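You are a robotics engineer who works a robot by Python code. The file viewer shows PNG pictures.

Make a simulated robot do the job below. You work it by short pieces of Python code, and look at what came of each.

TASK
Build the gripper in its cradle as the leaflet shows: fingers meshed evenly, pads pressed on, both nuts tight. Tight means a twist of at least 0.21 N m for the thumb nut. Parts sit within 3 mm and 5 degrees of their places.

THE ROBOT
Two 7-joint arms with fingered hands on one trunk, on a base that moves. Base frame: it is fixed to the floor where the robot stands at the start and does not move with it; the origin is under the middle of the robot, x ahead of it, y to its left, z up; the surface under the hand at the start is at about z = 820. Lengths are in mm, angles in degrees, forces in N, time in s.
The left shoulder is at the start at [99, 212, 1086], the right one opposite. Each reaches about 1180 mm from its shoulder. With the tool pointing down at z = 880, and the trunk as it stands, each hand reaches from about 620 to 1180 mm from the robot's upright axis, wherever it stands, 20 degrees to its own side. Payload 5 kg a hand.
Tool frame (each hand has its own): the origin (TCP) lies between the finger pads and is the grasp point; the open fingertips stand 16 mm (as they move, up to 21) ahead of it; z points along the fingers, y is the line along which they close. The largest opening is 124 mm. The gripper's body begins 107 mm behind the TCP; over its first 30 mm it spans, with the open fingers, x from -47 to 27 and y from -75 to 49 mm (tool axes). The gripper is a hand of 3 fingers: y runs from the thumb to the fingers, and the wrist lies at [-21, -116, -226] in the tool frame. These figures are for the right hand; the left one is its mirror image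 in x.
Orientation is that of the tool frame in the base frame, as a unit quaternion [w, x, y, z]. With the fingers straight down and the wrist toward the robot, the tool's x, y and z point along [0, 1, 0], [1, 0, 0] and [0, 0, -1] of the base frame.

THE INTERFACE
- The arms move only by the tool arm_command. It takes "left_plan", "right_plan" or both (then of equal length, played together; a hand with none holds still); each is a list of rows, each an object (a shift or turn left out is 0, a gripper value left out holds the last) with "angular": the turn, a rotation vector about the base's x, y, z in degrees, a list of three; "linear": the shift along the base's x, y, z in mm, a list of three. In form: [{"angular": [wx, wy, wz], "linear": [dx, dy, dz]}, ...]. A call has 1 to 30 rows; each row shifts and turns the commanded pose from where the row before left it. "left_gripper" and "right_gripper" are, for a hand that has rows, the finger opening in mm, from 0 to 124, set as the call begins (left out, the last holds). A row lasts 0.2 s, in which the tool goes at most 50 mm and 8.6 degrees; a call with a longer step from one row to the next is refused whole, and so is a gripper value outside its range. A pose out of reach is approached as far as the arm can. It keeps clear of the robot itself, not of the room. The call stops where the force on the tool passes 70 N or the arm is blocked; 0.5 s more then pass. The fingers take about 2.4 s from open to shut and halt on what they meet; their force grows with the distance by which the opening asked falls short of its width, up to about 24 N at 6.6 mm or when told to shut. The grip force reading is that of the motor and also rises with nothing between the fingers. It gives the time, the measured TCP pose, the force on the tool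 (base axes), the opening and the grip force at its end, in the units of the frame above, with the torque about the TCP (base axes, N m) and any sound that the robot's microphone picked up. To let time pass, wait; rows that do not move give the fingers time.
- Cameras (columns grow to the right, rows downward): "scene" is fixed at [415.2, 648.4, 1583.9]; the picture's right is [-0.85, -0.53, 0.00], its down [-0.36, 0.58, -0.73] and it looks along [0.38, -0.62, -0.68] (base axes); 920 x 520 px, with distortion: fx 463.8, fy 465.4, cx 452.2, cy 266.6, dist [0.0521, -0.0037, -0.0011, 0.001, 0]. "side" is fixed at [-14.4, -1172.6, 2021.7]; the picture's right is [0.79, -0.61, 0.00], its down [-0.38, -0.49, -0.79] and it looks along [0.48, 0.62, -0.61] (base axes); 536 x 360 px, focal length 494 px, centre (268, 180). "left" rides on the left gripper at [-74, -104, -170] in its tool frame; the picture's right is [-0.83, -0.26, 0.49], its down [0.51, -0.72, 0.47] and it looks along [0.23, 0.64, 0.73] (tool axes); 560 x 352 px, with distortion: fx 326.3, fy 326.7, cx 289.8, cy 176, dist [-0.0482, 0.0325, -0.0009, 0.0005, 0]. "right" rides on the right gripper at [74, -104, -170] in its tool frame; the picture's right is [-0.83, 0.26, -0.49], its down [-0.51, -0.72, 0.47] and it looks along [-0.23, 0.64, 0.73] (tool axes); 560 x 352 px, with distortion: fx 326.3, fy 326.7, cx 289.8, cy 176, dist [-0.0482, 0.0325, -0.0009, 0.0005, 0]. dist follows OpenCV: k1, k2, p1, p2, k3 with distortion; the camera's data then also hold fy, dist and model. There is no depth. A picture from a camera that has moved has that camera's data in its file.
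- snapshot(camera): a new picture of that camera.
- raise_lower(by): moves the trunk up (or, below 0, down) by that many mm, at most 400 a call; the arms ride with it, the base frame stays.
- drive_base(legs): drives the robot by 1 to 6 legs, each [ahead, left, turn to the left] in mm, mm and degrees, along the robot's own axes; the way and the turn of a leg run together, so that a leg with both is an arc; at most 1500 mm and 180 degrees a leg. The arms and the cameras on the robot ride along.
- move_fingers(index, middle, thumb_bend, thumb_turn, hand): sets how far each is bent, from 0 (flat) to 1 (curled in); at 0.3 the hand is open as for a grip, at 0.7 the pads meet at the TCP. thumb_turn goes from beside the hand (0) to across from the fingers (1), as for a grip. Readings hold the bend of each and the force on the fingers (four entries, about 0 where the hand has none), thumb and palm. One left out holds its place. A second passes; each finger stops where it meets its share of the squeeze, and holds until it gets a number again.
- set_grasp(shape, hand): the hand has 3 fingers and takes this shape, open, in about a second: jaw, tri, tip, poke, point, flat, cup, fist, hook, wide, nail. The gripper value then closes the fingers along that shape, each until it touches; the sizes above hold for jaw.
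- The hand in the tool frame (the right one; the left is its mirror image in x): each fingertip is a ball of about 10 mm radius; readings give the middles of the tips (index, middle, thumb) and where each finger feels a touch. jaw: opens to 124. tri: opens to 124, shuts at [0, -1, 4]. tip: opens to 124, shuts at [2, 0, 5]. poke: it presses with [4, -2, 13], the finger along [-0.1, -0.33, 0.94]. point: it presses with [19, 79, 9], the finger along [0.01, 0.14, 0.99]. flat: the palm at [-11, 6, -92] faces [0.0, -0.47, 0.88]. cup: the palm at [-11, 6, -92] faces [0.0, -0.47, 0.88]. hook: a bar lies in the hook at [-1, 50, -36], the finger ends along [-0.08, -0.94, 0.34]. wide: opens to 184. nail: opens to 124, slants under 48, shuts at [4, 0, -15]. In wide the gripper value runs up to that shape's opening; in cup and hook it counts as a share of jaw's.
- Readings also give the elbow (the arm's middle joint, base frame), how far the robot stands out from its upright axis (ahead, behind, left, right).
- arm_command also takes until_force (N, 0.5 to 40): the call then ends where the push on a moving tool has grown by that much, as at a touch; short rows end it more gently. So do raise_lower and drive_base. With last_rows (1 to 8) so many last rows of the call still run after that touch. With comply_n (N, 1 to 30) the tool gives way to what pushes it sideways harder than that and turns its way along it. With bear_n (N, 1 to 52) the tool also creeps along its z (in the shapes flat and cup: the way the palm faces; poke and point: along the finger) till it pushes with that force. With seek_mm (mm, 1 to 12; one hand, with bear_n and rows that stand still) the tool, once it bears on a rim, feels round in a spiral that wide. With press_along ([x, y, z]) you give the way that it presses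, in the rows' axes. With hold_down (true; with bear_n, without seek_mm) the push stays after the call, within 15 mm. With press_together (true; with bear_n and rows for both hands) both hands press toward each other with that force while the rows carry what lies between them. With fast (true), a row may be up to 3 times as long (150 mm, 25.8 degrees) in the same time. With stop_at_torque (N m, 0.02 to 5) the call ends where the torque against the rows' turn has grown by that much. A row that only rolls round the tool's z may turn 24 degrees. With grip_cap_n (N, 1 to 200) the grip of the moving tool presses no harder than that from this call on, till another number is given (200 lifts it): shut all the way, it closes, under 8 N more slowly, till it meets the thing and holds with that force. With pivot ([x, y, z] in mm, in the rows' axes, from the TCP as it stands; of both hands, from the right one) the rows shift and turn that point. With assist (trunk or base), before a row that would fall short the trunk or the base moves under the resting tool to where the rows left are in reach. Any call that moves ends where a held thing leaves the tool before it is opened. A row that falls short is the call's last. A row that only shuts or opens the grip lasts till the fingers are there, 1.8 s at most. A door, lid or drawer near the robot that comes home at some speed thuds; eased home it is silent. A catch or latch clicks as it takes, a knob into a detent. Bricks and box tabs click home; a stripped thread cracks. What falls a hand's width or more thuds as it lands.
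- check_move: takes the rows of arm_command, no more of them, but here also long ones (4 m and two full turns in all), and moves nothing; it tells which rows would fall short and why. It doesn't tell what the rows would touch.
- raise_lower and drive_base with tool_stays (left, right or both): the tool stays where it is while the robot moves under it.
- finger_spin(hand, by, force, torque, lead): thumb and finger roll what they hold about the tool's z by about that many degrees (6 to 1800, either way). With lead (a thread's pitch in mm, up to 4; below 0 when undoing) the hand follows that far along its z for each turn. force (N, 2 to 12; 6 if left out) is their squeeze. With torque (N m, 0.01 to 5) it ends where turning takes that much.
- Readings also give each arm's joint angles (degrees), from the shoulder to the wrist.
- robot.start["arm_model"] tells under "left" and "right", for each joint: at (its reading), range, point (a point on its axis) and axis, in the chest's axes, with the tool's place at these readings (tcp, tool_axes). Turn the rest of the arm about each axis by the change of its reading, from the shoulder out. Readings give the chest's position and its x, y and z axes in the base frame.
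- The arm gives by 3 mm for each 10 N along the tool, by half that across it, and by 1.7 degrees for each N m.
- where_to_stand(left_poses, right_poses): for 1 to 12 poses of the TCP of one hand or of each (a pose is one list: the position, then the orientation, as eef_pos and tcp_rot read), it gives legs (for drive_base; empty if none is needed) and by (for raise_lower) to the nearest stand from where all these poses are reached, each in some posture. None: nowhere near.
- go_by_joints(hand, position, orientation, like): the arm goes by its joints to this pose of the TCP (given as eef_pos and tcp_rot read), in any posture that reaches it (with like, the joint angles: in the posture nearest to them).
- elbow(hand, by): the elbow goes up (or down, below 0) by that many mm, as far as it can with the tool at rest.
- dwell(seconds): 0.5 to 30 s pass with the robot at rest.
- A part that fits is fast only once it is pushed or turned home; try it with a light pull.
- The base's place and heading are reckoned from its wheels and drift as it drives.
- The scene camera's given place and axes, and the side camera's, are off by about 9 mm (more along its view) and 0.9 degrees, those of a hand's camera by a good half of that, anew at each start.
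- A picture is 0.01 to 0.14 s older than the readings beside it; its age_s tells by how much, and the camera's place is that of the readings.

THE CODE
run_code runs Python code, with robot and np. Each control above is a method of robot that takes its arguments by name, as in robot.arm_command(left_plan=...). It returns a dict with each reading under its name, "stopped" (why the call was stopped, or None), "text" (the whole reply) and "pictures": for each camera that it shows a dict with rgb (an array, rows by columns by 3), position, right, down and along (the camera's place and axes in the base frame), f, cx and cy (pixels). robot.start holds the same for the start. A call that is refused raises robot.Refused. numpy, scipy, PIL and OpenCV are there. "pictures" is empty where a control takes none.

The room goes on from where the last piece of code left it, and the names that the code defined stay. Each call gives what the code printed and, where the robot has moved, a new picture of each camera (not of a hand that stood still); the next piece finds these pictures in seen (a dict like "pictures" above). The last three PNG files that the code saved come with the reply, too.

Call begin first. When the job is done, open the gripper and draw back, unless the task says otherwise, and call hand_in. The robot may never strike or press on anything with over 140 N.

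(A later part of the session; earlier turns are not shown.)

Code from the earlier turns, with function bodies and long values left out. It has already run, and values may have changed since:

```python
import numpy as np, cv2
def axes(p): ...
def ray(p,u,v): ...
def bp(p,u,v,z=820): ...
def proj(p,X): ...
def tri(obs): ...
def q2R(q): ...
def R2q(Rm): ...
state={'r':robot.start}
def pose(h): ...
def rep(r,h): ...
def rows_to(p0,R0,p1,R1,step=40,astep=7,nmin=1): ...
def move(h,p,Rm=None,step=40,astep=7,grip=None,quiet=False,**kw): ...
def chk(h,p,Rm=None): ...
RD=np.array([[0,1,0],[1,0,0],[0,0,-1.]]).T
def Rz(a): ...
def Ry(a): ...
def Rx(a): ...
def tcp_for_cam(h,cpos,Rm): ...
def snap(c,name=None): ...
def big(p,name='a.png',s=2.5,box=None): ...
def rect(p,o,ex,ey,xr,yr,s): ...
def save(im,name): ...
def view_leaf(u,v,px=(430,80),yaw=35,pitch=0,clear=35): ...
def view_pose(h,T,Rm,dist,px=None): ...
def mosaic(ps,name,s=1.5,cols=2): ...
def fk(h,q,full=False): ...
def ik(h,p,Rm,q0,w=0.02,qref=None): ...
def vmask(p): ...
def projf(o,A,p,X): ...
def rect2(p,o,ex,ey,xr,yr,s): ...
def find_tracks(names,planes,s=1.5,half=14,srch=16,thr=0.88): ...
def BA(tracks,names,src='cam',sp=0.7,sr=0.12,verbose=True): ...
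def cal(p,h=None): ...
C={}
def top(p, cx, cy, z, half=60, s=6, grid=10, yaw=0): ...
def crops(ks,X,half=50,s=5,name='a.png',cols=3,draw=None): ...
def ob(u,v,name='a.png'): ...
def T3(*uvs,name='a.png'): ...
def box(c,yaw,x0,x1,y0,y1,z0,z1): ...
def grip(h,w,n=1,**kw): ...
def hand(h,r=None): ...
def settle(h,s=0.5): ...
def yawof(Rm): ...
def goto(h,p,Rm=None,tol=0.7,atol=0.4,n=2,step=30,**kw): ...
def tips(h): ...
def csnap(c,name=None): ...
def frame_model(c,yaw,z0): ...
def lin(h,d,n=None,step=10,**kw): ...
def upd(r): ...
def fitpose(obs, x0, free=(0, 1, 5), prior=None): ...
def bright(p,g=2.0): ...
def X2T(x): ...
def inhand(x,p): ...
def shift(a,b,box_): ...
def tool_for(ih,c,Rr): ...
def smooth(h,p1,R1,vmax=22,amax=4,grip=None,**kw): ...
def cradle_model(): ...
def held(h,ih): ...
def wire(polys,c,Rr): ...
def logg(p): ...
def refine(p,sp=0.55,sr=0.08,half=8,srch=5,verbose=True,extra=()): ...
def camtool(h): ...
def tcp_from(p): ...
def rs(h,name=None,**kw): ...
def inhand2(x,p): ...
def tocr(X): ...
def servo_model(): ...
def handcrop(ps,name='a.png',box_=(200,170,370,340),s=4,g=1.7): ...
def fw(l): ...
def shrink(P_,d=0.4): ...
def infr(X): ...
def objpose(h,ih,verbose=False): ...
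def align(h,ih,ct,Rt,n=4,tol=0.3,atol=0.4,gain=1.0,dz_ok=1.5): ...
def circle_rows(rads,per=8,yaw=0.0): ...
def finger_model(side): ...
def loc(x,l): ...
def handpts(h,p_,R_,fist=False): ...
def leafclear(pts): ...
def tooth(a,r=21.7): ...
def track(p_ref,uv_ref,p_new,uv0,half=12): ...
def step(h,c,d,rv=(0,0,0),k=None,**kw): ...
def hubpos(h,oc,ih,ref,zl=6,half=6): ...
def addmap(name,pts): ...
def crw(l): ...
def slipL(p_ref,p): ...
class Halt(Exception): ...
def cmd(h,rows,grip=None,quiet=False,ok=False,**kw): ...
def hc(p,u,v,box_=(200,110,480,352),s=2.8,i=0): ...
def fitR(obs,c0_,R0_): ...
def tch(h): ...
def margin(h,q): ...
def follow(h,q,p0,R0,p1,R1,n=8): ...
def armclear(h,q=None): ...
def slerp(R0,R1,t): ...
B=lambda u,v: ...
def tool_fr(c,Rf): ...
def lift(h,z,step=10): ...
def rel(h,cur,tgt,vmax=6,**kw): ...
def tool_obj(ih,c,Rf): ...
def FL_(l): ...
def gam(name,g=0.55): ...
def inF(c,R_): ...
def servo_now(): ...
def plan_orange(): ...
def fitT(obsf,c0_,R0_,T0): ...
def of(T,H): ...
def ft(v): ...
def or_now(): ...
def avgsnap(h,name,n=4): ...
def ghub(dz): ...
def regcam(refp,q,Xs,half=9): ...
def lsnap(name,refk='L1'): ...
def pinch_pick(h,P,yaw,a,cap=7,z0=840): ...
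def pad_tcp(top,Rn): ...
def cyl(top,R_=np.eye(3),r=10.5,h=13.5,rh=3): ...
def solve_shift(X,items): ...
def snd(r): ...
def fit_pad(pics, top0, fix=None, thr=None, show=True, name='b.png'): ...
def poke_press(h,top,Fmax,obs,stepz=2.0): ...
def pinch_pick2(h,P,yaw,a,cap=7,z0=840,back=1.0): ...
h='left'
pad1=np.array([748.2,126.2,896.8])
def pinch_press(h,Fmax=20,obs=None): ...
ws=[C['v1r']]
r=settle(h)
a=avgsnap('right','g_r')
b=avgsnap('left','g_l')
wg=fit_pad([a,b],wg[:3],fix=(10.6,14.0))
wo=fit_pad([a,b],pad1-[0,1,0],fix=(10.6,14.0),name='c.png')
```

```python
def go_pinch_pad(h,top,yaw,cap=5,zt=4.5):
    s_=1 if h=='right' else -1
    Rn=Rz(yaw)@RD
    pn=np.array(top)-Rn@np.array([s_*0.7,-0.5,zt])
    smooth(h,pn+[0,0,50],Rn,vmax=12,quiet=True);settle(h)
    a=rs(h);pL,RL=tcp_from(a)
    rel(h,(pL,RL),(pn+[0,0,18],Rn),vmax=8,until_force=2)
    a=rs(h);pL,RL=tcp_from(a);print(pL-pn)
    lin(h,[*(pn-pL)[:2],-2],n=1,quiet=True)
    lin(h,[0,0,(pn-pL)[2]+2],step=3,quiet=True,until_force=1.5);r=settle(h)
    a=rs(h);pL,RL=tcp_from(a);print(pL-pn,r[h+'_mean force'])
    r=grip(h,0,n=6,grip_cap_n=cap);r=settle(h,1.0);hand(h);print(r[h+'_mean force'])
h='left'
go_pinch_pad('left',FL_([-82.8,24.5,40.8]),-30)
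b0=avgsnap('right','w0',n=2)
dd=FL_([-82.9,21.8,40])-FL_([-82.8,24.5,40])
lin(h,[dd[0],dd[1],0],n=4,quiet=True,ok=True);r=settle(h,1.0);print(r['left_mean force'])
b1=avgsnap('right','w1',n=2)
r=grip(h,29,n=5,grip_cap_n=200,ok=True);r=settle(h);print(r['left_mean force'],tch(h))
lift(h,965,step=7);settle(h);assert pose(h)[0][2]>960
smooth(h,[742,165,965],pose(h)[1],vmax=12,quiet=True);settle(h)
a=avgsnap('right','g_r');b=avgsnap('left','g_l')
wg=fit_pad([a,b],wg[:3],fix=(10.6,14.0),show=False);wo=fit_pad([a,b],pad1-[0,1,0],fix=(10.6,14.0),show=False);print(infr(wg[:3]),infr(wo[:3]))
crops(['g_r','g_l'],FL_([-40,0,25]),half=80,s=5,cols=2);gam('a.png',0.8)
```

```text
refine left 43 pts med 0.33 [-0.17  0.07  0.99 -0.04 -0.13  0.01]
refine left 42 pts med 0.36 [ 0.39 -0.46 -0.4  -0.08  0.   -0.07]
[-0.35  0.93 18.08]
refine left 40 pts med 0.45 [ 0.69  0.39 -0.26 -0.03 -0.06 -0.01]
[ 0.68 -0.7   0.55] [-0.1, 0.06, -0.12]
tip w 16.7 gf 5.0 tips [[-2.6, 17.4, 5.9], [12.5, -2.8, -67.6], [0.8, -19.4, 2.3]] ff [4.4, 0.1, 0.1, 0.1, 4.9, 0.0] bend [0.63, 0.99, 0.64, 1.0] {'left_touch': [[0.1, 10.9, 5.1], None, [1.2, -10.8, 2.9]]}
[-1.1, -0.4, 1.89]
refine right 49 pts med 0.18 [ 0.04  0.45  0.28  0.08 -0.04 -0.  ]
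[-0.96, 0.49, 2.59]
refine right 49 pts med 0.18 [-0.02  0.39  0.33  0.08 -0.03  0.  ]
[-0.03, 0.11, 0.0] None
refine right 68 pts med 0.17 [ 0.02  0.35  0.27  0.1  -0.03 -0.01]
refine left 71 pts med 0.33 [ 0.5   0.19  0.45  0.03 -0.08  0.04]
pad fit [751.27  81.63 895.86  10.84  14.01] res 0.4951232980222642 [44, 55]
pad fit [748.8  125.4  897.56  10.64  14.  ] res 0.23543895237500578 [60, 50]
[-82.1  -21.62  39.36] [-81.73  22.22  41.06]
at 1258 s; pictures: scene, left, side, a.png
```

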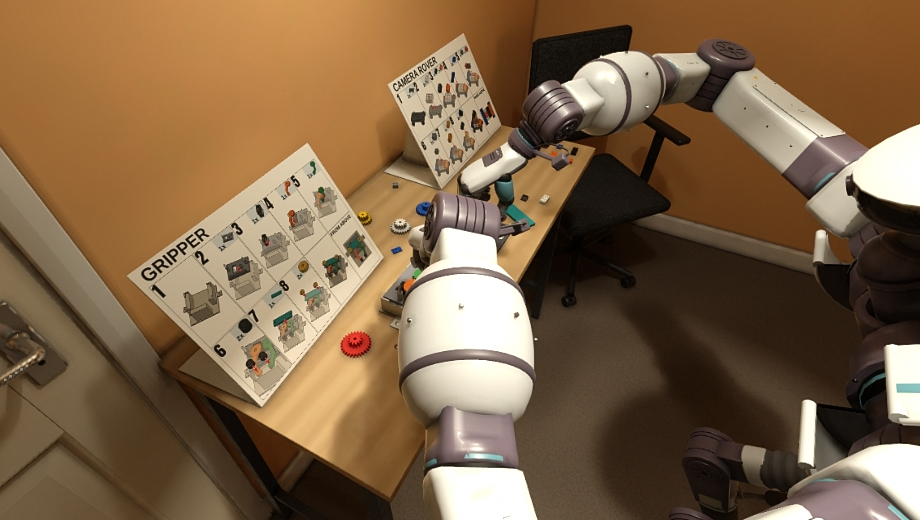

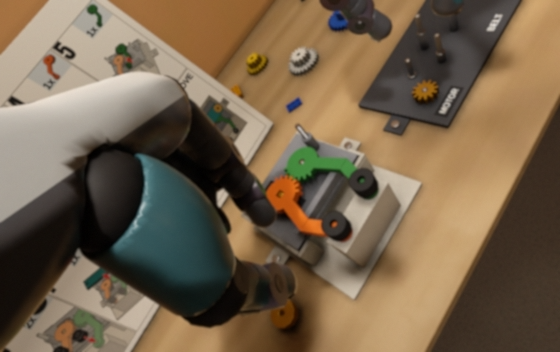

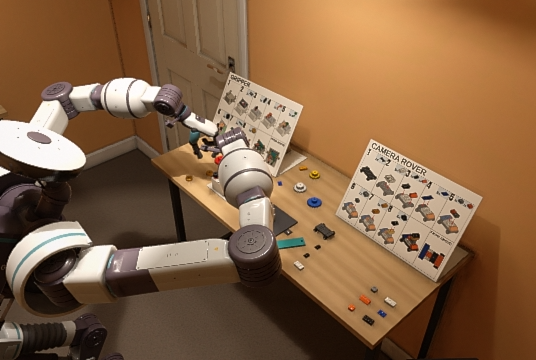

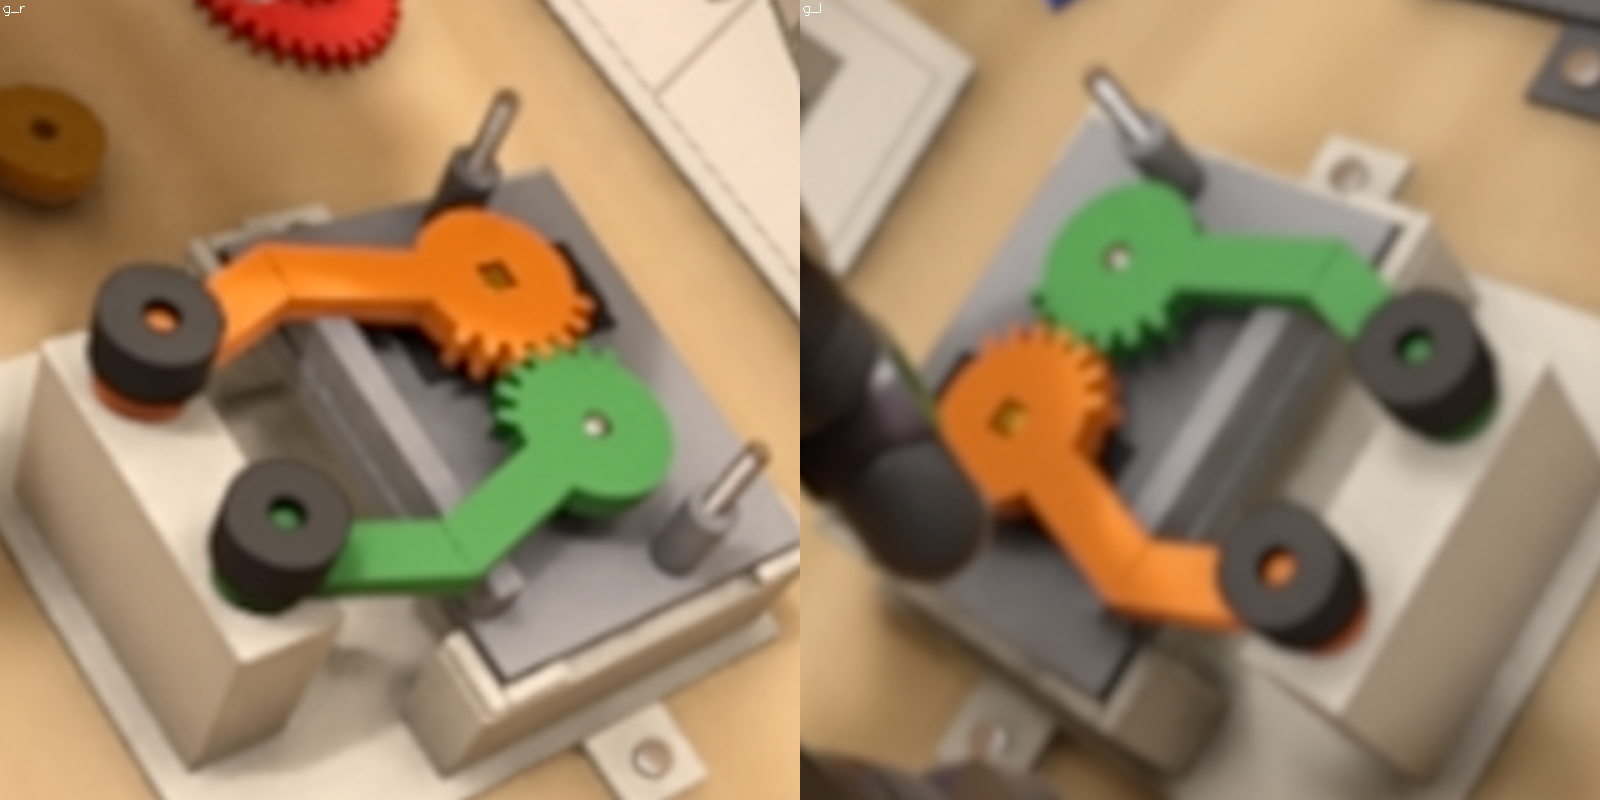

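```python
smooth('left',[755,240,965],Rz(-35)@RD,vmax=14,quiet=True);settle('left')
h='right'
padg=FL_([-82.7,-21.7,40.8])
go_pinch_pad('right',padg,30,cap=5,zt=3.5)
ws=[avgsnap('left','w',n=3)];wr=[rs('right')]
for i in range(3):
    lin(h,[0,0,1.3],n=1,quiet=True,ok=True);r=settle(h);print(r['right_mean force'])
    if r['right_mean force'][2]<-1.2: break
ws.append(avgsnap('left','w',n=3));wr.append(rs('right'))
for d in ([-1.0,0],[1.0,0],[1.0,0],[-1.0,0]):
    lin(h,[d[0],d[1],0],n=2,quiet=True,ok=True);r=settle(h,1.0);print(d,pose(h)[0],r['right_mean force'])
    ws.append(avgsnap('left','w',n=3));wr.append(rs('right'))
crops(ws+wr,padg-[0,0,8],half=24,s=6,cols=6);gam('a.png',0.6)
```

```text
refine right 25 pts med 1.04 [ 0.04  0.11 -0.44 -0.02 -0.   -0.1 ]
refine right 21 pts med 0.98 [ 0.25  0.83 -0.61  0.03  0.02  0.01]
[ 0.71  0.16 16.77]
refine right 19 pts med 1.02 [ 0.75 -0.01 -0.44 -0.05 -0.04 -0.1 ]
[ 0.53  0.08 -0.23] [0.08, -0.25, -0.14]
tip w 18.8 gf 5.5 tips [[3.0, 17.0, 5.3], [-11.7, -4.3, -67.1], [0.5, -20.3, 4.0]] ff [3.8, 0.0, 0.0, 0.0, 3.7, 0.0] bend [0.64, 0.99, 0.63, 1.0] {'right_touch': [[2.6, 8.4, 4.9], None, [0.2, -10.6, 3.0]]}
[0.29, -0.29, -0.13]
refine left 69 pts med 0.24 [ 0.54  0.19  0.01 -0.04 -0.11 -0.  ]
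refine right 23 pts med 0.9 [ 0.89  0.11 -0.37 -0.06 -0.05 -0.06]
[0.06, -0.06, 0.1]
[0.25, 0.25, -0.4]
[0.54, 0.17, -0.05]
refine left 71 pts med 0.23 [ 0.58  0.19 -0.01 -0.04 -0.12 -0.  ]
refine right 23 pts med 1.16 [ 0.49  0.11 -0.55 -0.04 -0.01 -0.04]
[-1.0, 0] [751.   80.2 905. ] [0.77, 0.12, -0.45]
refine left 71 pts med 0.23 [ 0.52  0.17 -0.02 -0.03 -0.12 -0.  ]
refine right 21 pts med 0.98 [ 0.49  0.46 -0.68 -0.01 -0.01 -0.04]
[1.0, 0] [751.   81.5 906.5] [0.35, -0.04, -0.23]
refine left 71 pts med 0.24 [ 0.57  0.19 -0.03 -0.04 -0.12 -0.  ]
refine right 22 pts med 1.28 [ 0.66  0.29 -0.72 -0.   -0.02 -0.07]
[1.0, 0] [753.1  80.5 905.4] [-0.31, 0.1, -0.01]
refine left 71 pts med 0.25 [ 0.53  0.2  -0.05 -0.04 -0.11 -0.01]
refine right 22 pts med 1.17 [ 0.71  0.5  -0.39  0.01 -0.05 -0.03]
[-1.0, 0] [752.   80.9 905.5] [0.66, -0.15, -0.31]
refine left 71 pts med 0.23 [ 0.51  0.19 -0.02 -0.04 -0.12 -0.  ]
refine right 22 pts med 1.19 [ 0.7   0.11 -0.92 -0.04  0.   -0.04]
at 1282 s; pictures: scene, right, left, side, a.png
```

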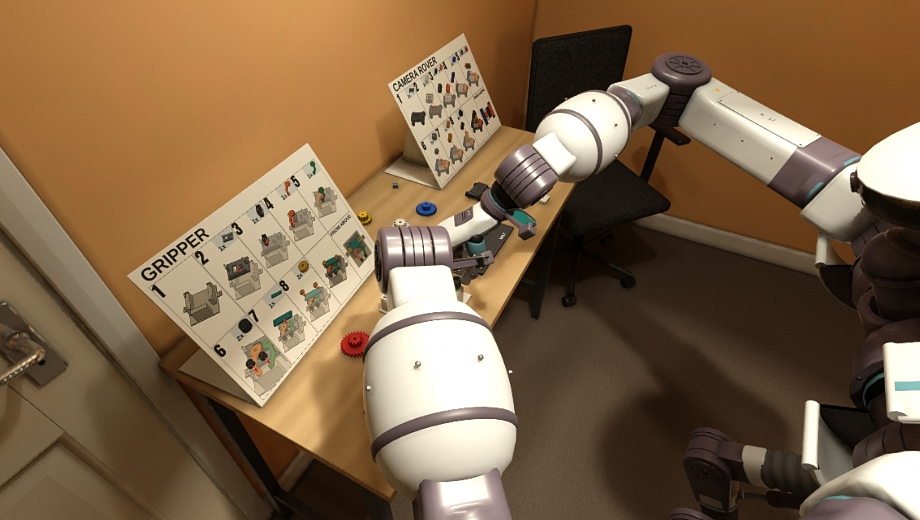

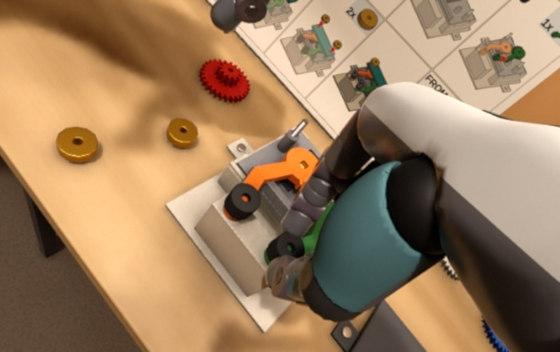

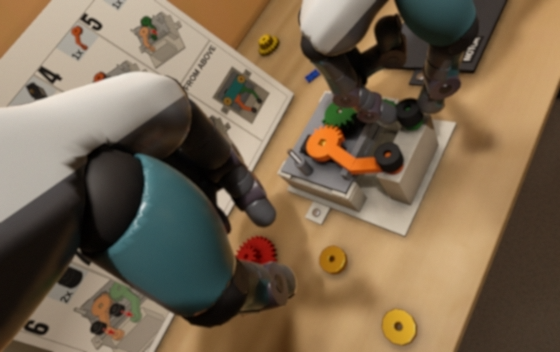

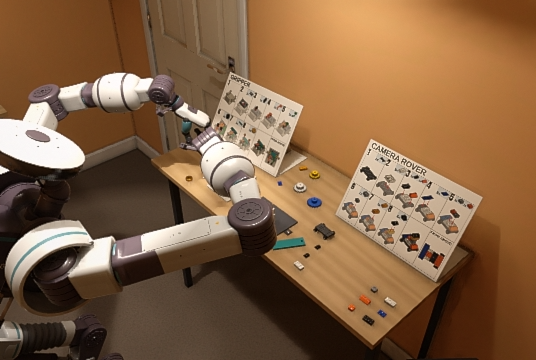

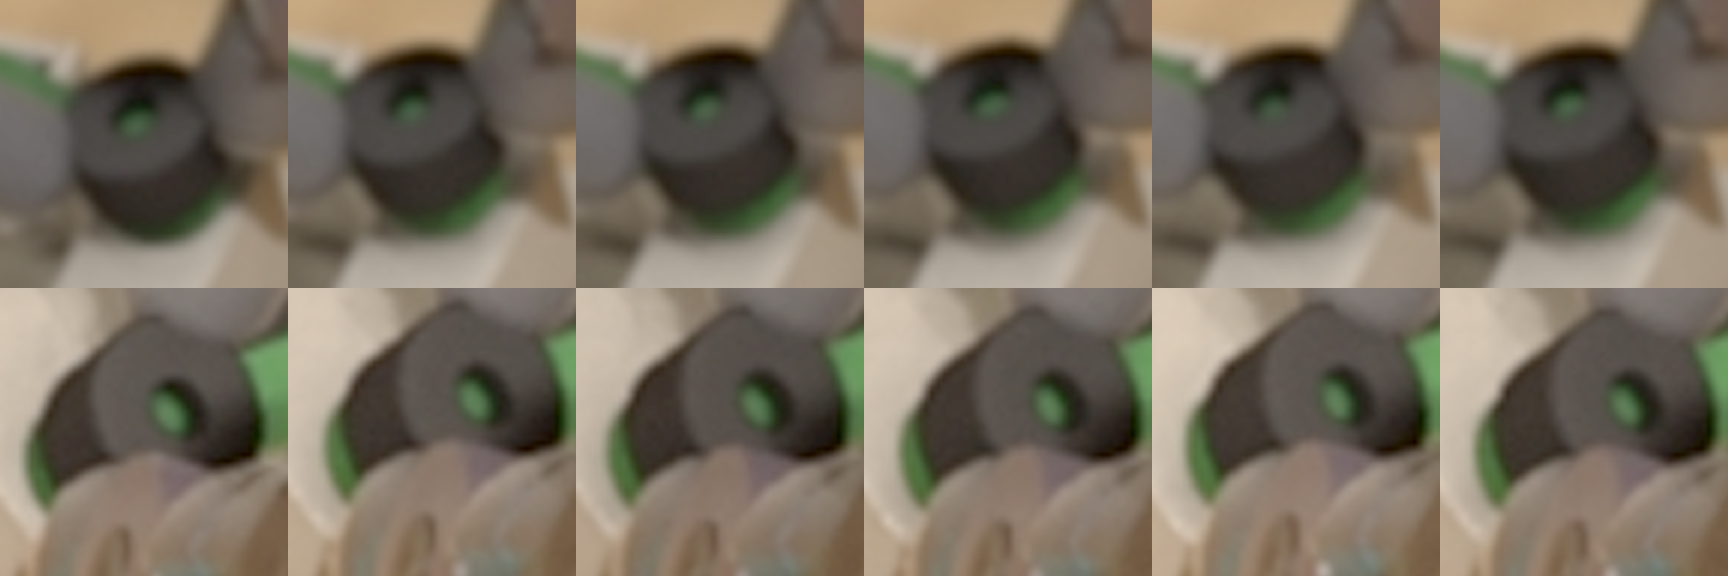

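```python
def rawcrop(p,u,v,half=22,s=10):
    M=np.array([[s,0,-(u-half)*s],[0,s,-(v-half)*s]],float)
    return cv2.warpAffine(np.ascontiguousarray(p['rgb']),M,(2*half*s,2*half*s),flags=cv2.INTER_CUBIC)
seq=[C['u0r'],C['u1r'],C['u2r'],C['u3r'],wr[0],wr[1],wr[3],wr[5]]
mosaic([rawcrop(p,281,249) for p in seq],'a.png',1,4);gam('a.png',0.6)
from scipy.ndimage import map_coordinates
for n,p in zip(['ctl0','ctl1','pr0','pr1','w0','w1','w3','w5'],seq):
    im=p['rgb'].astype(float);G=np.clip(im[...,1]-0.5*(im[...,0]+im[...,2]),0,None)
    print(n,'peg',G[241:253,283:296].sum().round(),'rim',G[244:262,258:271].sum().round())
```

```text
ctl0 peg 1022.0 rim 964.0
ctl1 peg 303.0 rim 1536.0
pr0 peg 968.0 rim 1056.0
pr1 peg 828.0 rim 1431.0
w0 peg 1058.0 rim 1136.0
w1 peg 966.0 rim 1656.0
w3 peg 895.0 rim 1641.0
w5 peg 862.0 rim 1680.0
at 1282 s; pictures: a.png
```

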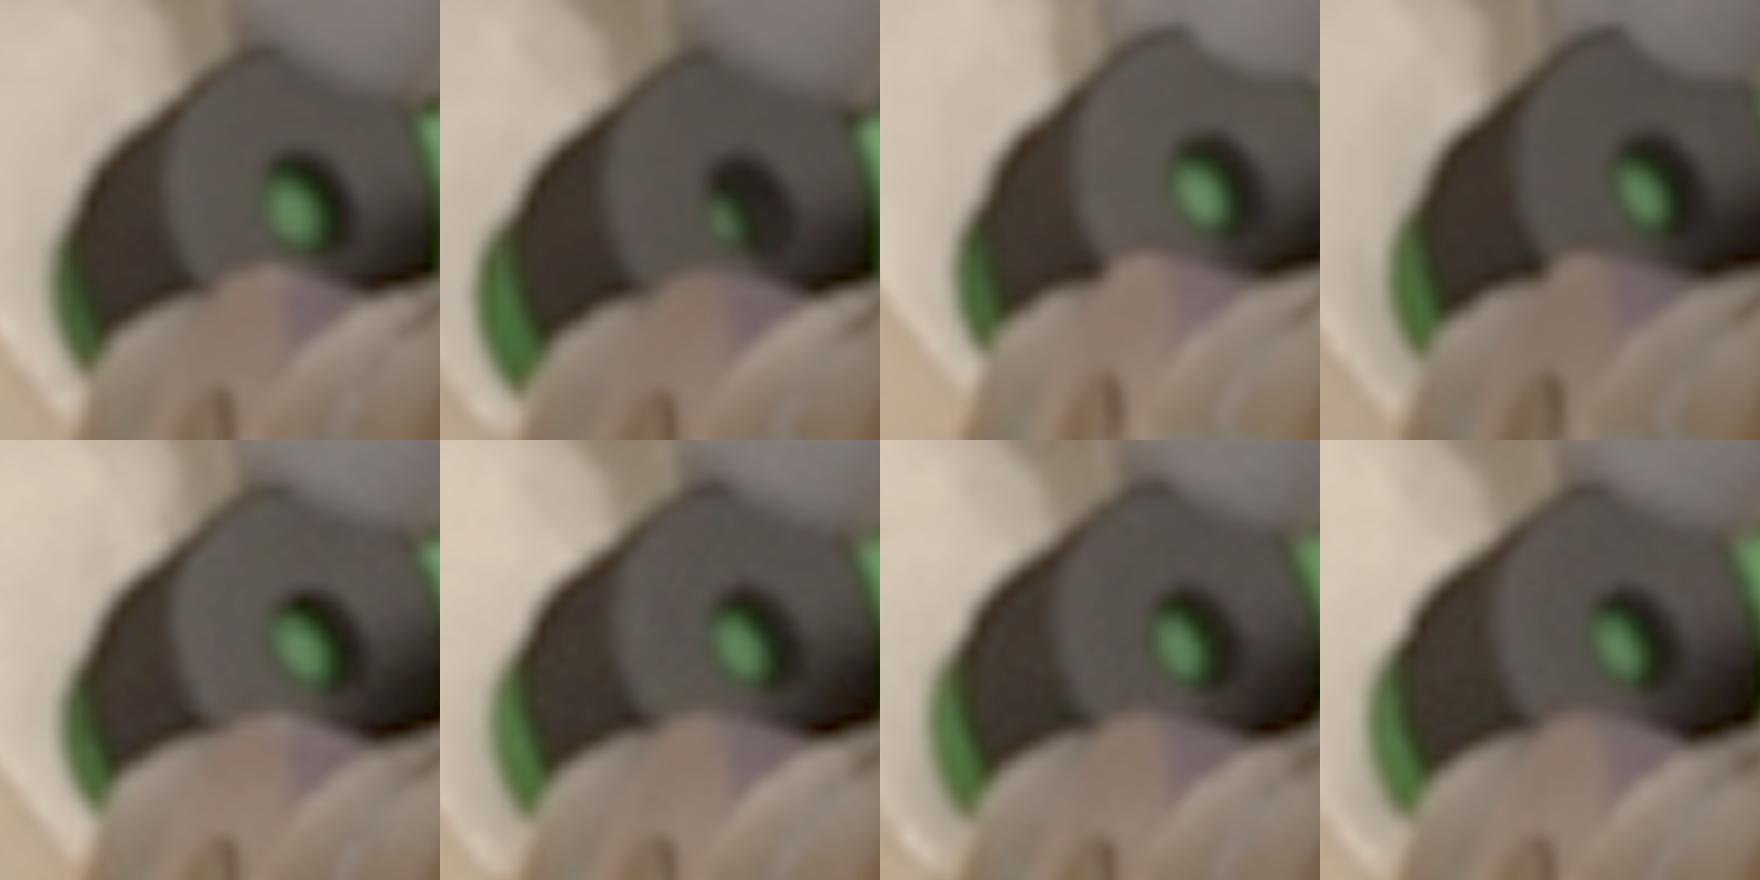

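```python
for i in range(5):
    lin(h,[0.3 if i==0 else 0,0,-1.0],n=1,quiet=True,ok=True);r=settle(h);print(r['right_mean force'])
    if r['right_mean force'][2]>0.8: break
r=grip(h,29,n=5,grip_cap_n=200,ok=True);r=settle(h);print(r['right_mean force'],tch(h))
lift(h,950,step=7);settle(h);assert pose(h)[0][2]>945
r=grip(h,0,n=8,grip_cap_n=200,ok=True);r=settle(h,1.0);hand(h)
smooth(h,[745,65,950],Rz(8)@RD,vmax=10,amax=3,quiet=True);settle(h)
print(state['r']['right_joint angles'])
a=avgsnap('right','x0r');b=avgsnap('left','x0l')
wg=fit_pad([a,b],padg,fix=(10.6,14.0));print(infr(wg[:3]))
crops(['x0r','x0l'],padg-[0,0,5],half=36,s=9,cols=2);gam('a.png',0.6)
```

```text
[-0.08, -0.13, 0.02]
[-0.02, 0.03, -0.28]
[-0.29, -0.03, -0.04]
[-0.59, -0.21, -0.36]
[-0.21, -0.22, 1.17]
[0.2, -0.16, -0.01] None
tip w 0.0 gf 24.0 tips [[4.2, 5.4, 4.9], [-12.7, -4.5, -61.8], [-2.1, -9.9, 3.6]] ff [0.0, 0.0, 0.0, 0.0, 0.0, 0.1] bend [0.69, 0.96, 0.7, 1.0] {}
[139.5, 27.9, -94.8, 109.4, 65.5, -77.4, 77.6]
refine right 36 pts med 1.02 [ 0.43 -0.29 -0.58 -0.06  0.01 -0.05]
refine left 83 pts med 0.29 [ 0.53  0.16 -0.08 -0.04 -0.12  0.  ]
pad fit [752.16  80.83 894.76  10.95  14.01] res 0.25206117788341587 [58, 58]
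[-81.26 -22.48  38.26]
at 1299 s; pictures: scene, right, side, b.png, a.png
```

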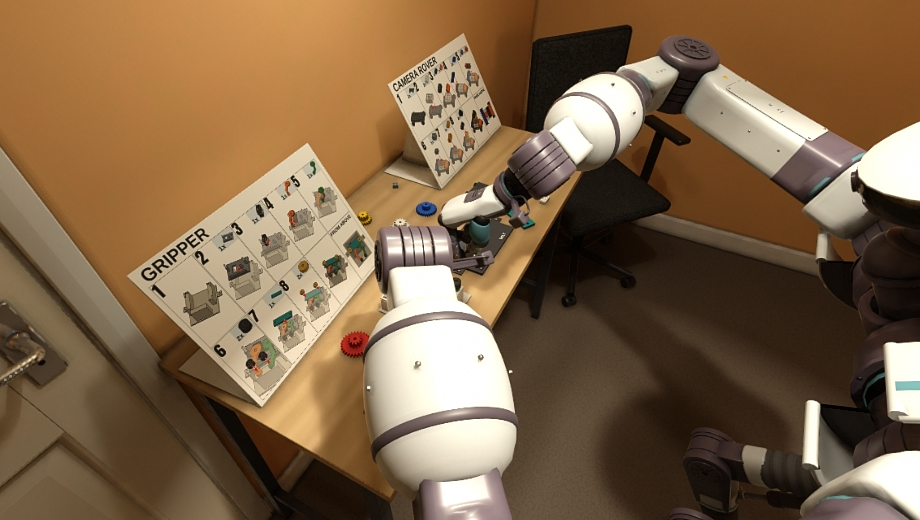

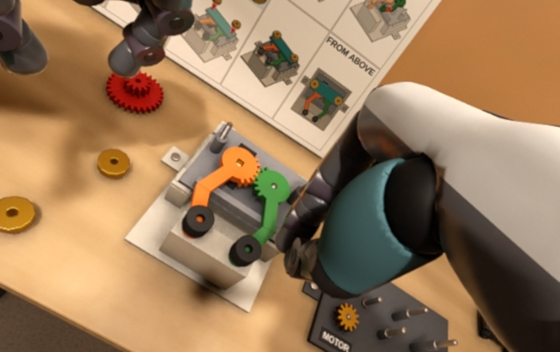

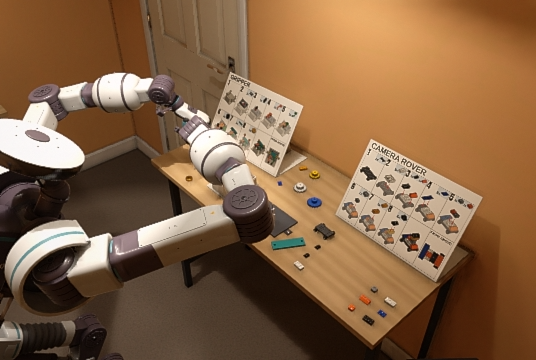

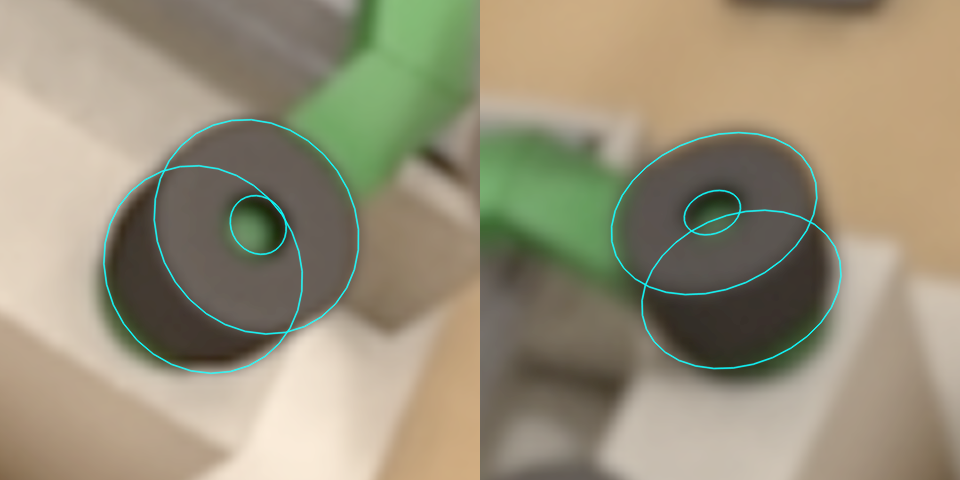

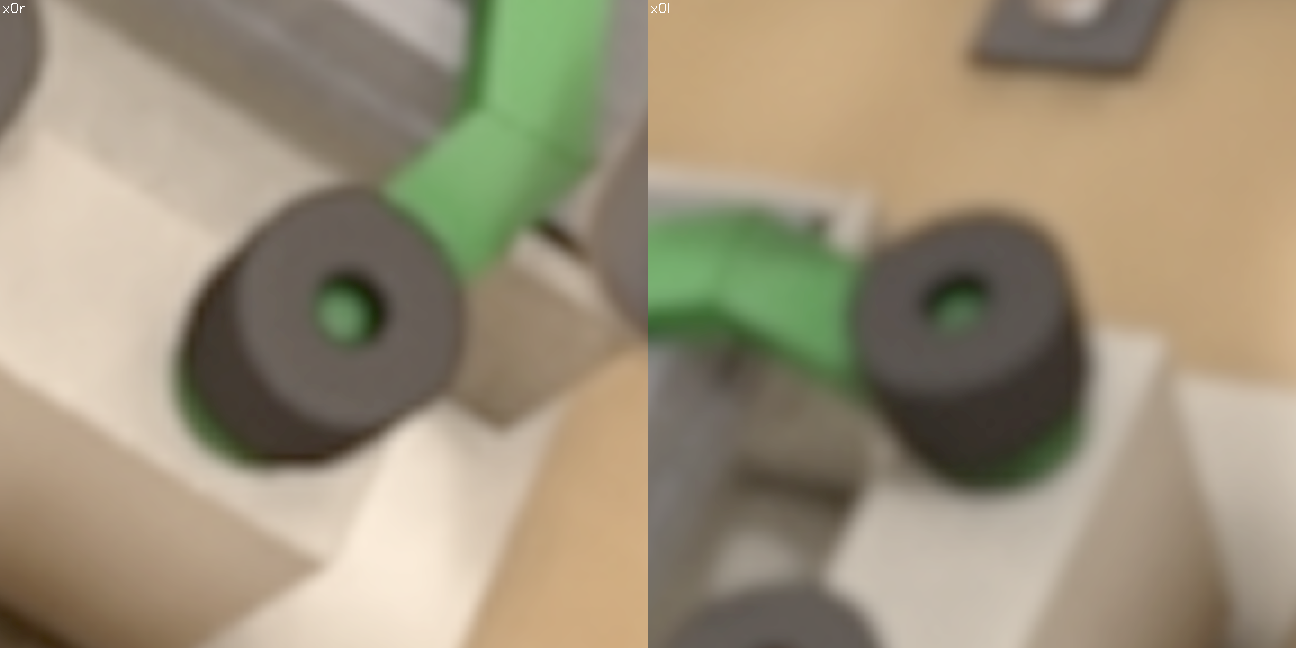

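```python
X,e=tri([ob(350,310),ob(955,300)]);print(X,infr(X),e)
def vpress(h,top,Fmax,obs,mid):
    a=rs(h);pL,RL=tcp_from(a)
    tgt=np.array(top)+[0,0,6]-RL@np.array([mid[0],mid[1],14.0])
    d=tgt-pL
    if np.linalg.norm(d[:2])>1: lin(h,[d[0],d[1],0],step=6,quiet=True,until_force=2)
    lin(h,[0,0,d[2]+6],step=8,quiet=True,until_force=2);r=settle(h)
    a=rs(h);pL,RL=tcp_from(a);print('off',pL-tgt)
    lin(h,[*(tgt-pL)[:2],-6],n=3,quiet=True,until_force=1.5);r=settle(h)
    log=[];zc=0
    for i in range(40):
        F=np.array(r[h+'_mean force'])
        dz=1.2 if F[2]<8 else 1.8
        k=0.15 if F[2]>1 else 0
        r1=lin(h,[np.clip(F[0]*k,-0.4,0.4),np.clip(F[1]*k,-0.4,0.4),-dz],n=1,quiet=True);zc-=dz;r=settle(h);F1=np.array(r[h+'_mean force'])
        if F1[2]>1: log.append((zc,F1[2],csnap(obs),csnap(h)))
        print(round(zc,1),pose(h)[0],F1,r[h+'_finger forces'][0],r[h+'_finger forces'][4],tch(h),snd(r1),snd(r))
        if F1[2]>Fmax or np.hypot(F1[0],F1[1])>2+0.05*F1[2] or (F[2]>3 and F1[2]<F[2]): break
    return log
def unload(h):
    r=state['r']
    for i in range(30):
        F=np.array(r[h+'_mean force'])
        if F[2]<0.6: break
        r1=lin(h,[np.clip(F[0]*0.15,-0.4,0.4),np.clip(F[1]*0.15,-0.4,0.4),2.0 if F[2]>10 else 1.5],n=1,quiet=True,ok=True);r=settle(h)
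        print(pose(h)[0],r[h+'_mean force'])
log=vpress('right',X,22,'left',(1.0,-2.2))
ks=[l[2] for l in log]
crops(ks[::max(1,len(ks)//5)][:5]+[ks[-1]],FL_([-50,-5,25]),half=55,s=4,cols=3);gam('a.png',0.7)
```

```text
[751.64  80.99 895.24] [-81.77 -22.28  38.74] [0.2, 0.2]
refine right 36 pts med 1.02 [ 0.44 -0.29 -0.57 -0.06  0.01 -0.05]
refine right 35 pts med 1.03 [ 0.1   0.93 -0.71  0.1  -0.01 -0.01]
off [ 1.1  -0.65  6.4 ]
-1.2 [752.1  81.4 913.3] [ 0.04 -0.08 -0.31] 0.1 0.0 None {} {}
-2.4 [753.7  81.8 912.9] [-0.04 -0.28  0.44] 0.0 0.0 None {} {}
-3.6 [754.3  80.5 911.4] [-1.45  0.4   3.96] 0.1 0.0 None {} {}
-4.8 [754.   80.5 911.1] [-0.64 -0.25  5.81] 0.0 7.2 [None, None, [-2.0, -7.0, 10.3]] {} {}
-6.0 [754.2  81.9 911.4] [-0.33 -0.38  8.  ] 0.0 8.7 [None, None, [-2.7, -7.0, 10.3]] {} {}
-7.8 [754.   81.9 911.2] [-0.34 -0.74  9.19] 0.0 9.6 [None, None, [-1.8, -6.8, 9.6]] {} {}
-9.6 [754.   81.6 911. ] [-0.82  0.25 12.49] 7.7 12.0 [[3.0, 1.8, 8.5], None, [-2.1, -7.9, 10.9]] {} {}
-11.4 [754.2  80.4 912.9] [ 1.51 -0.79 14.85] 30.8 28.2 [[1.2, 5.2, 12.3], None, [-1.4, -9.4, 12.1]] {} {}
-13.2 [754.2  80.4 912.8] [ 0.82 -0.84 18.22] 31.3 29.0 [[1.1, 5.2, 12.4], None, [-1.2, -9.2, 13.2]] {} {}
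-15.0 [754.1  80.4 912.7] [ 0.12 -1.18 22.07] 31.7 30.4 [[1.5, 4.4, 11.9], None, [-1.2, -8.8, 12.1]] {} {}
at 1316 s; pictures: scene, right, side, a.png
```

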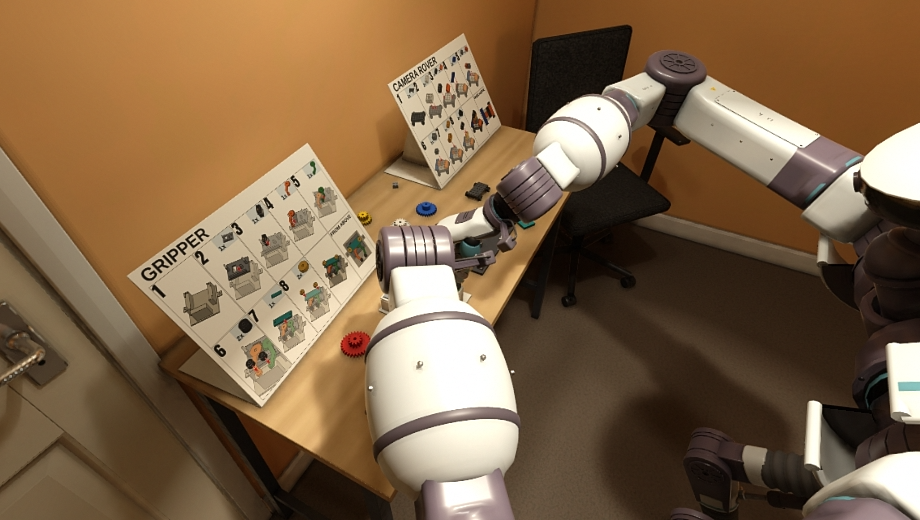

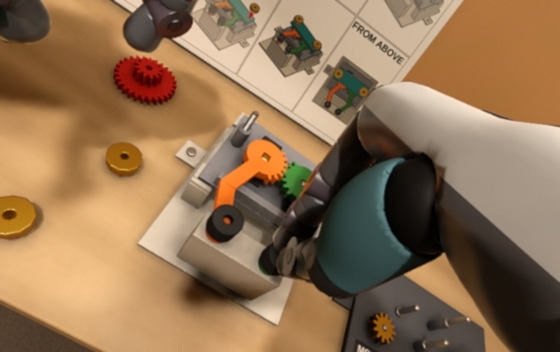

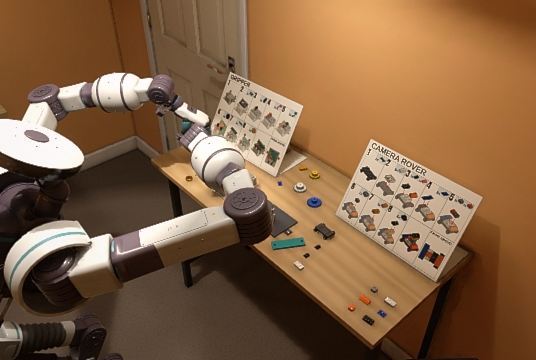

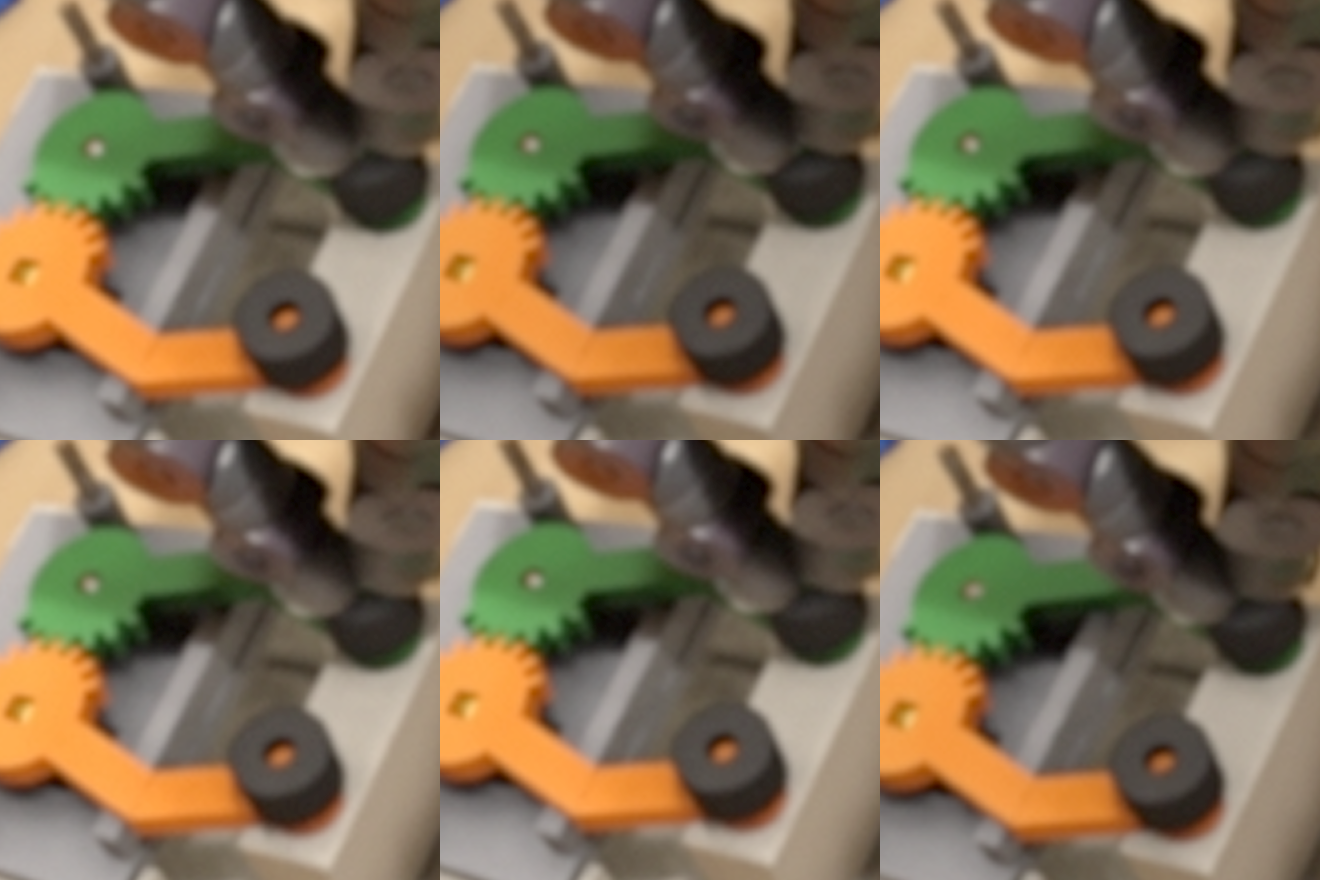

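```python
def press_more(h,Fmax,obs,log):
    r=state['r']
    for i in range(14):
        F=np.array(r[h+'_mean force'])
        r1=lin(h,[np.clip(F[0]*0.15,-0.4,0.4),np.clip(F[1]*0.15,-0.4,0.4),-1.6],n=1,quiet=True);r=settle(h);F1=np.array(r[h+'_mean force'])
        log.append((None,F1[2],csnap(obs),csnap(h)))
        print(pose(h)[0],F1,r[h+'_finger forces'][0],r[h+'_finger forces'][4],tch(h),snd(r1),snd(r))
        if F1[2]>Fmax or np.hypot(F1[0],F1[1])>2+0.05*F1[2] or F1[2]<F[2]: break
n0=len(log)
press_more('right',37,'left',log)
ks=[l[2] for l in log[n0-1:]]
crops(ks[:5]+[ks[-1]],FL_([-50,-5,25]),half=55,s=4,cols=3);gam('a.png',0.7)
```

```text
[754.3  80.3 912.7] [-0.16  0.26 23.85] 31.9 31.3 [[2.0, 3.9, 11.9], None, [-0.8, -9.1, 11.7]] {} {}
[754.1  80.4 912.5] [ 0.92 -1.48 27.18] 34.5 33.8 [[2.1, 5.2, 11.8], None, [-0.8, -9.3, 11.2]] {} {}
[754.1  80.3 912.5] [ 0.3  -0.4  28.49] 34.7 34.2 [[2.4, 3.9, 11.6], None, [-1.0, -8.8, 11.9]] {} {}
[754.1  80.2 912.4] [ 0.39 -0.63 31.67] 37.1 36.7 [[2.8, 4.3, 12.9], None, [-1.1, -9.2, 10.9]] {} {}
[753.9  80.9 911.4] [ 0.26 -0.37 33.96] 37.6 37.5 [[2.0, 5.3, 12.7], None, [-1.1, -9.1, 11.7]] {} {}
[753.8  80.9 911.4] [ 0.05 -0.8  37.1 ] 38.5 39.0 [[2.3, 4.7, 11.7], None, [-1.1, -8.6, 11.4]] {} {}
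at 1321 s; pictures: scene, side, a.png
```

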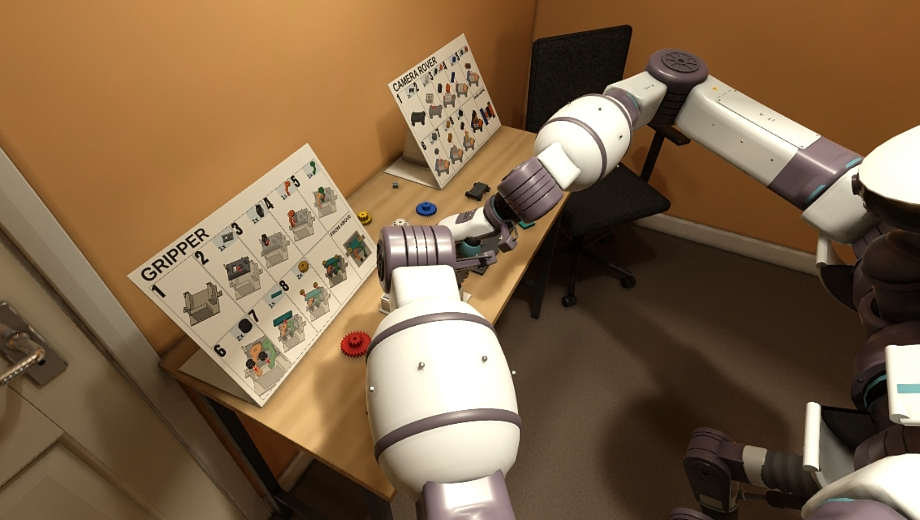

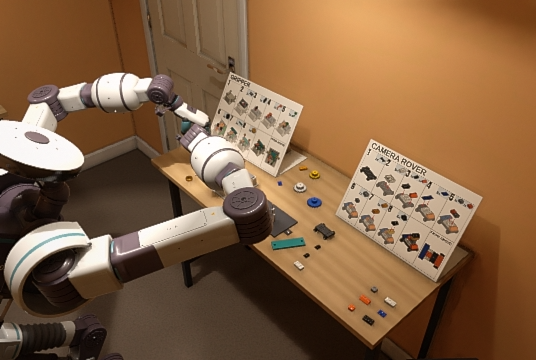

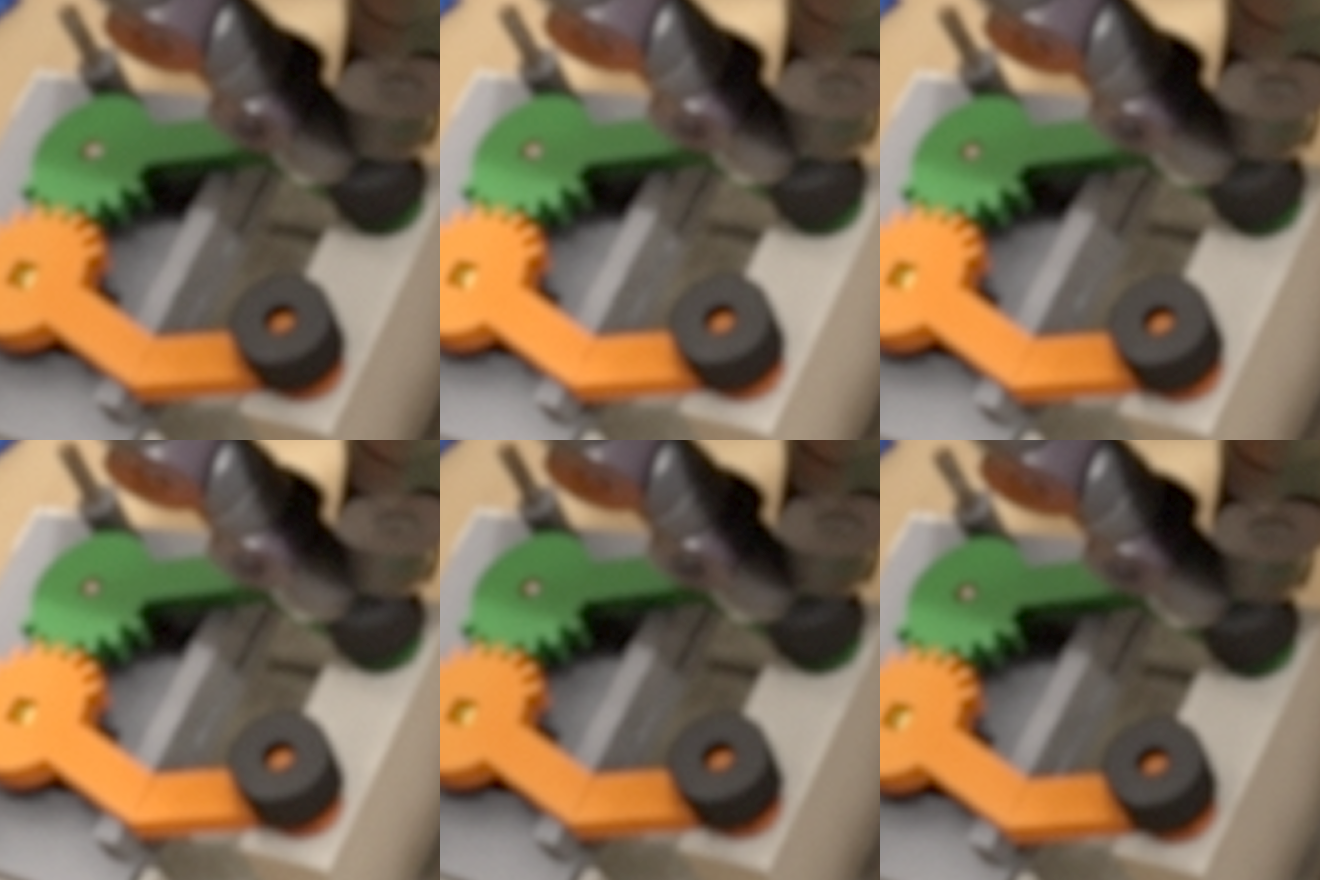

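```python
unload('right');hand(h)
lin(h,[0,0,2],n=2,quiet=True,ok=True);r=settle(h);hand(h);print(r['right_mean force'])
b=avgsnap('left','x1l');a=avgsnap('right','x1r')
crops(['x1r','x1l'],FL_([-60,-15,30]),half=55,s=6,cols=2);gam('a.png',0.6)
```

```text
[753.9  80.9 911.4] [0.48, -0.19, 33.45]
[753.9  80.9 911.5] [0.27, -0.16, 29.8]
[753.9  80.8 911.5] [-0.02, -0.26, 26.65]
[754.   80.7 911.6] [-0.15, 0.74, 23.36]
[754.1  80.6 911.6] [-0.07, 0.75, 19.38]
[754.1  80.5 911.7] [-0.49, 0.97, 15.96]
[754.4  78.5 910.9] [-0.03, 0.45, 13.47]
[754.4  78.5 911. ] [0.55, -0.49, 10.72]
[754.4  78.5 911. ] [0.07, 0.01, 7.44]
[754.6  78.1 911.1] [0.09, 0.46, 3.51]
[754.4  78.2 911.4] [-0.12, 0.29, 2.41]
[754.4  80.8 912.9] [0.42, -0.04, 0.49]
tip w 0.0 gf 10.4 tips [[4.3, 3.5, 4.8], [-11.7, -1.4, -71.3], [-5.2, -9.0, 4.5]] ff [0.0, 0.1, 0.1, 0.0, 0.0, 0.1] bend [0.7, 1.0, 0.7, 1.0] {}
tip w 0.0 gf 10.7 tips [[4.3, 3.5, 4.8], [-11.7, -1.4, -71.3], [-5.2, -9.0, 4.5]] ff [0.0, 0.1, 0.0, 0.0, 0.1, 0.0] bend [0.7, 1.0, 0.7, 1.0] {}
[0.38, 0.2, -0.44]
refine left 73 pts med 0.28 [ 0.27  0.35 -0.59 -0.01  0.    0.  ]
refine right 35 pts med 1.18 [-0.31 -0.12 -0.07 -0.01 -0.03 -0.08]
at 1334 s; pictures: scene, side, a.png
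```

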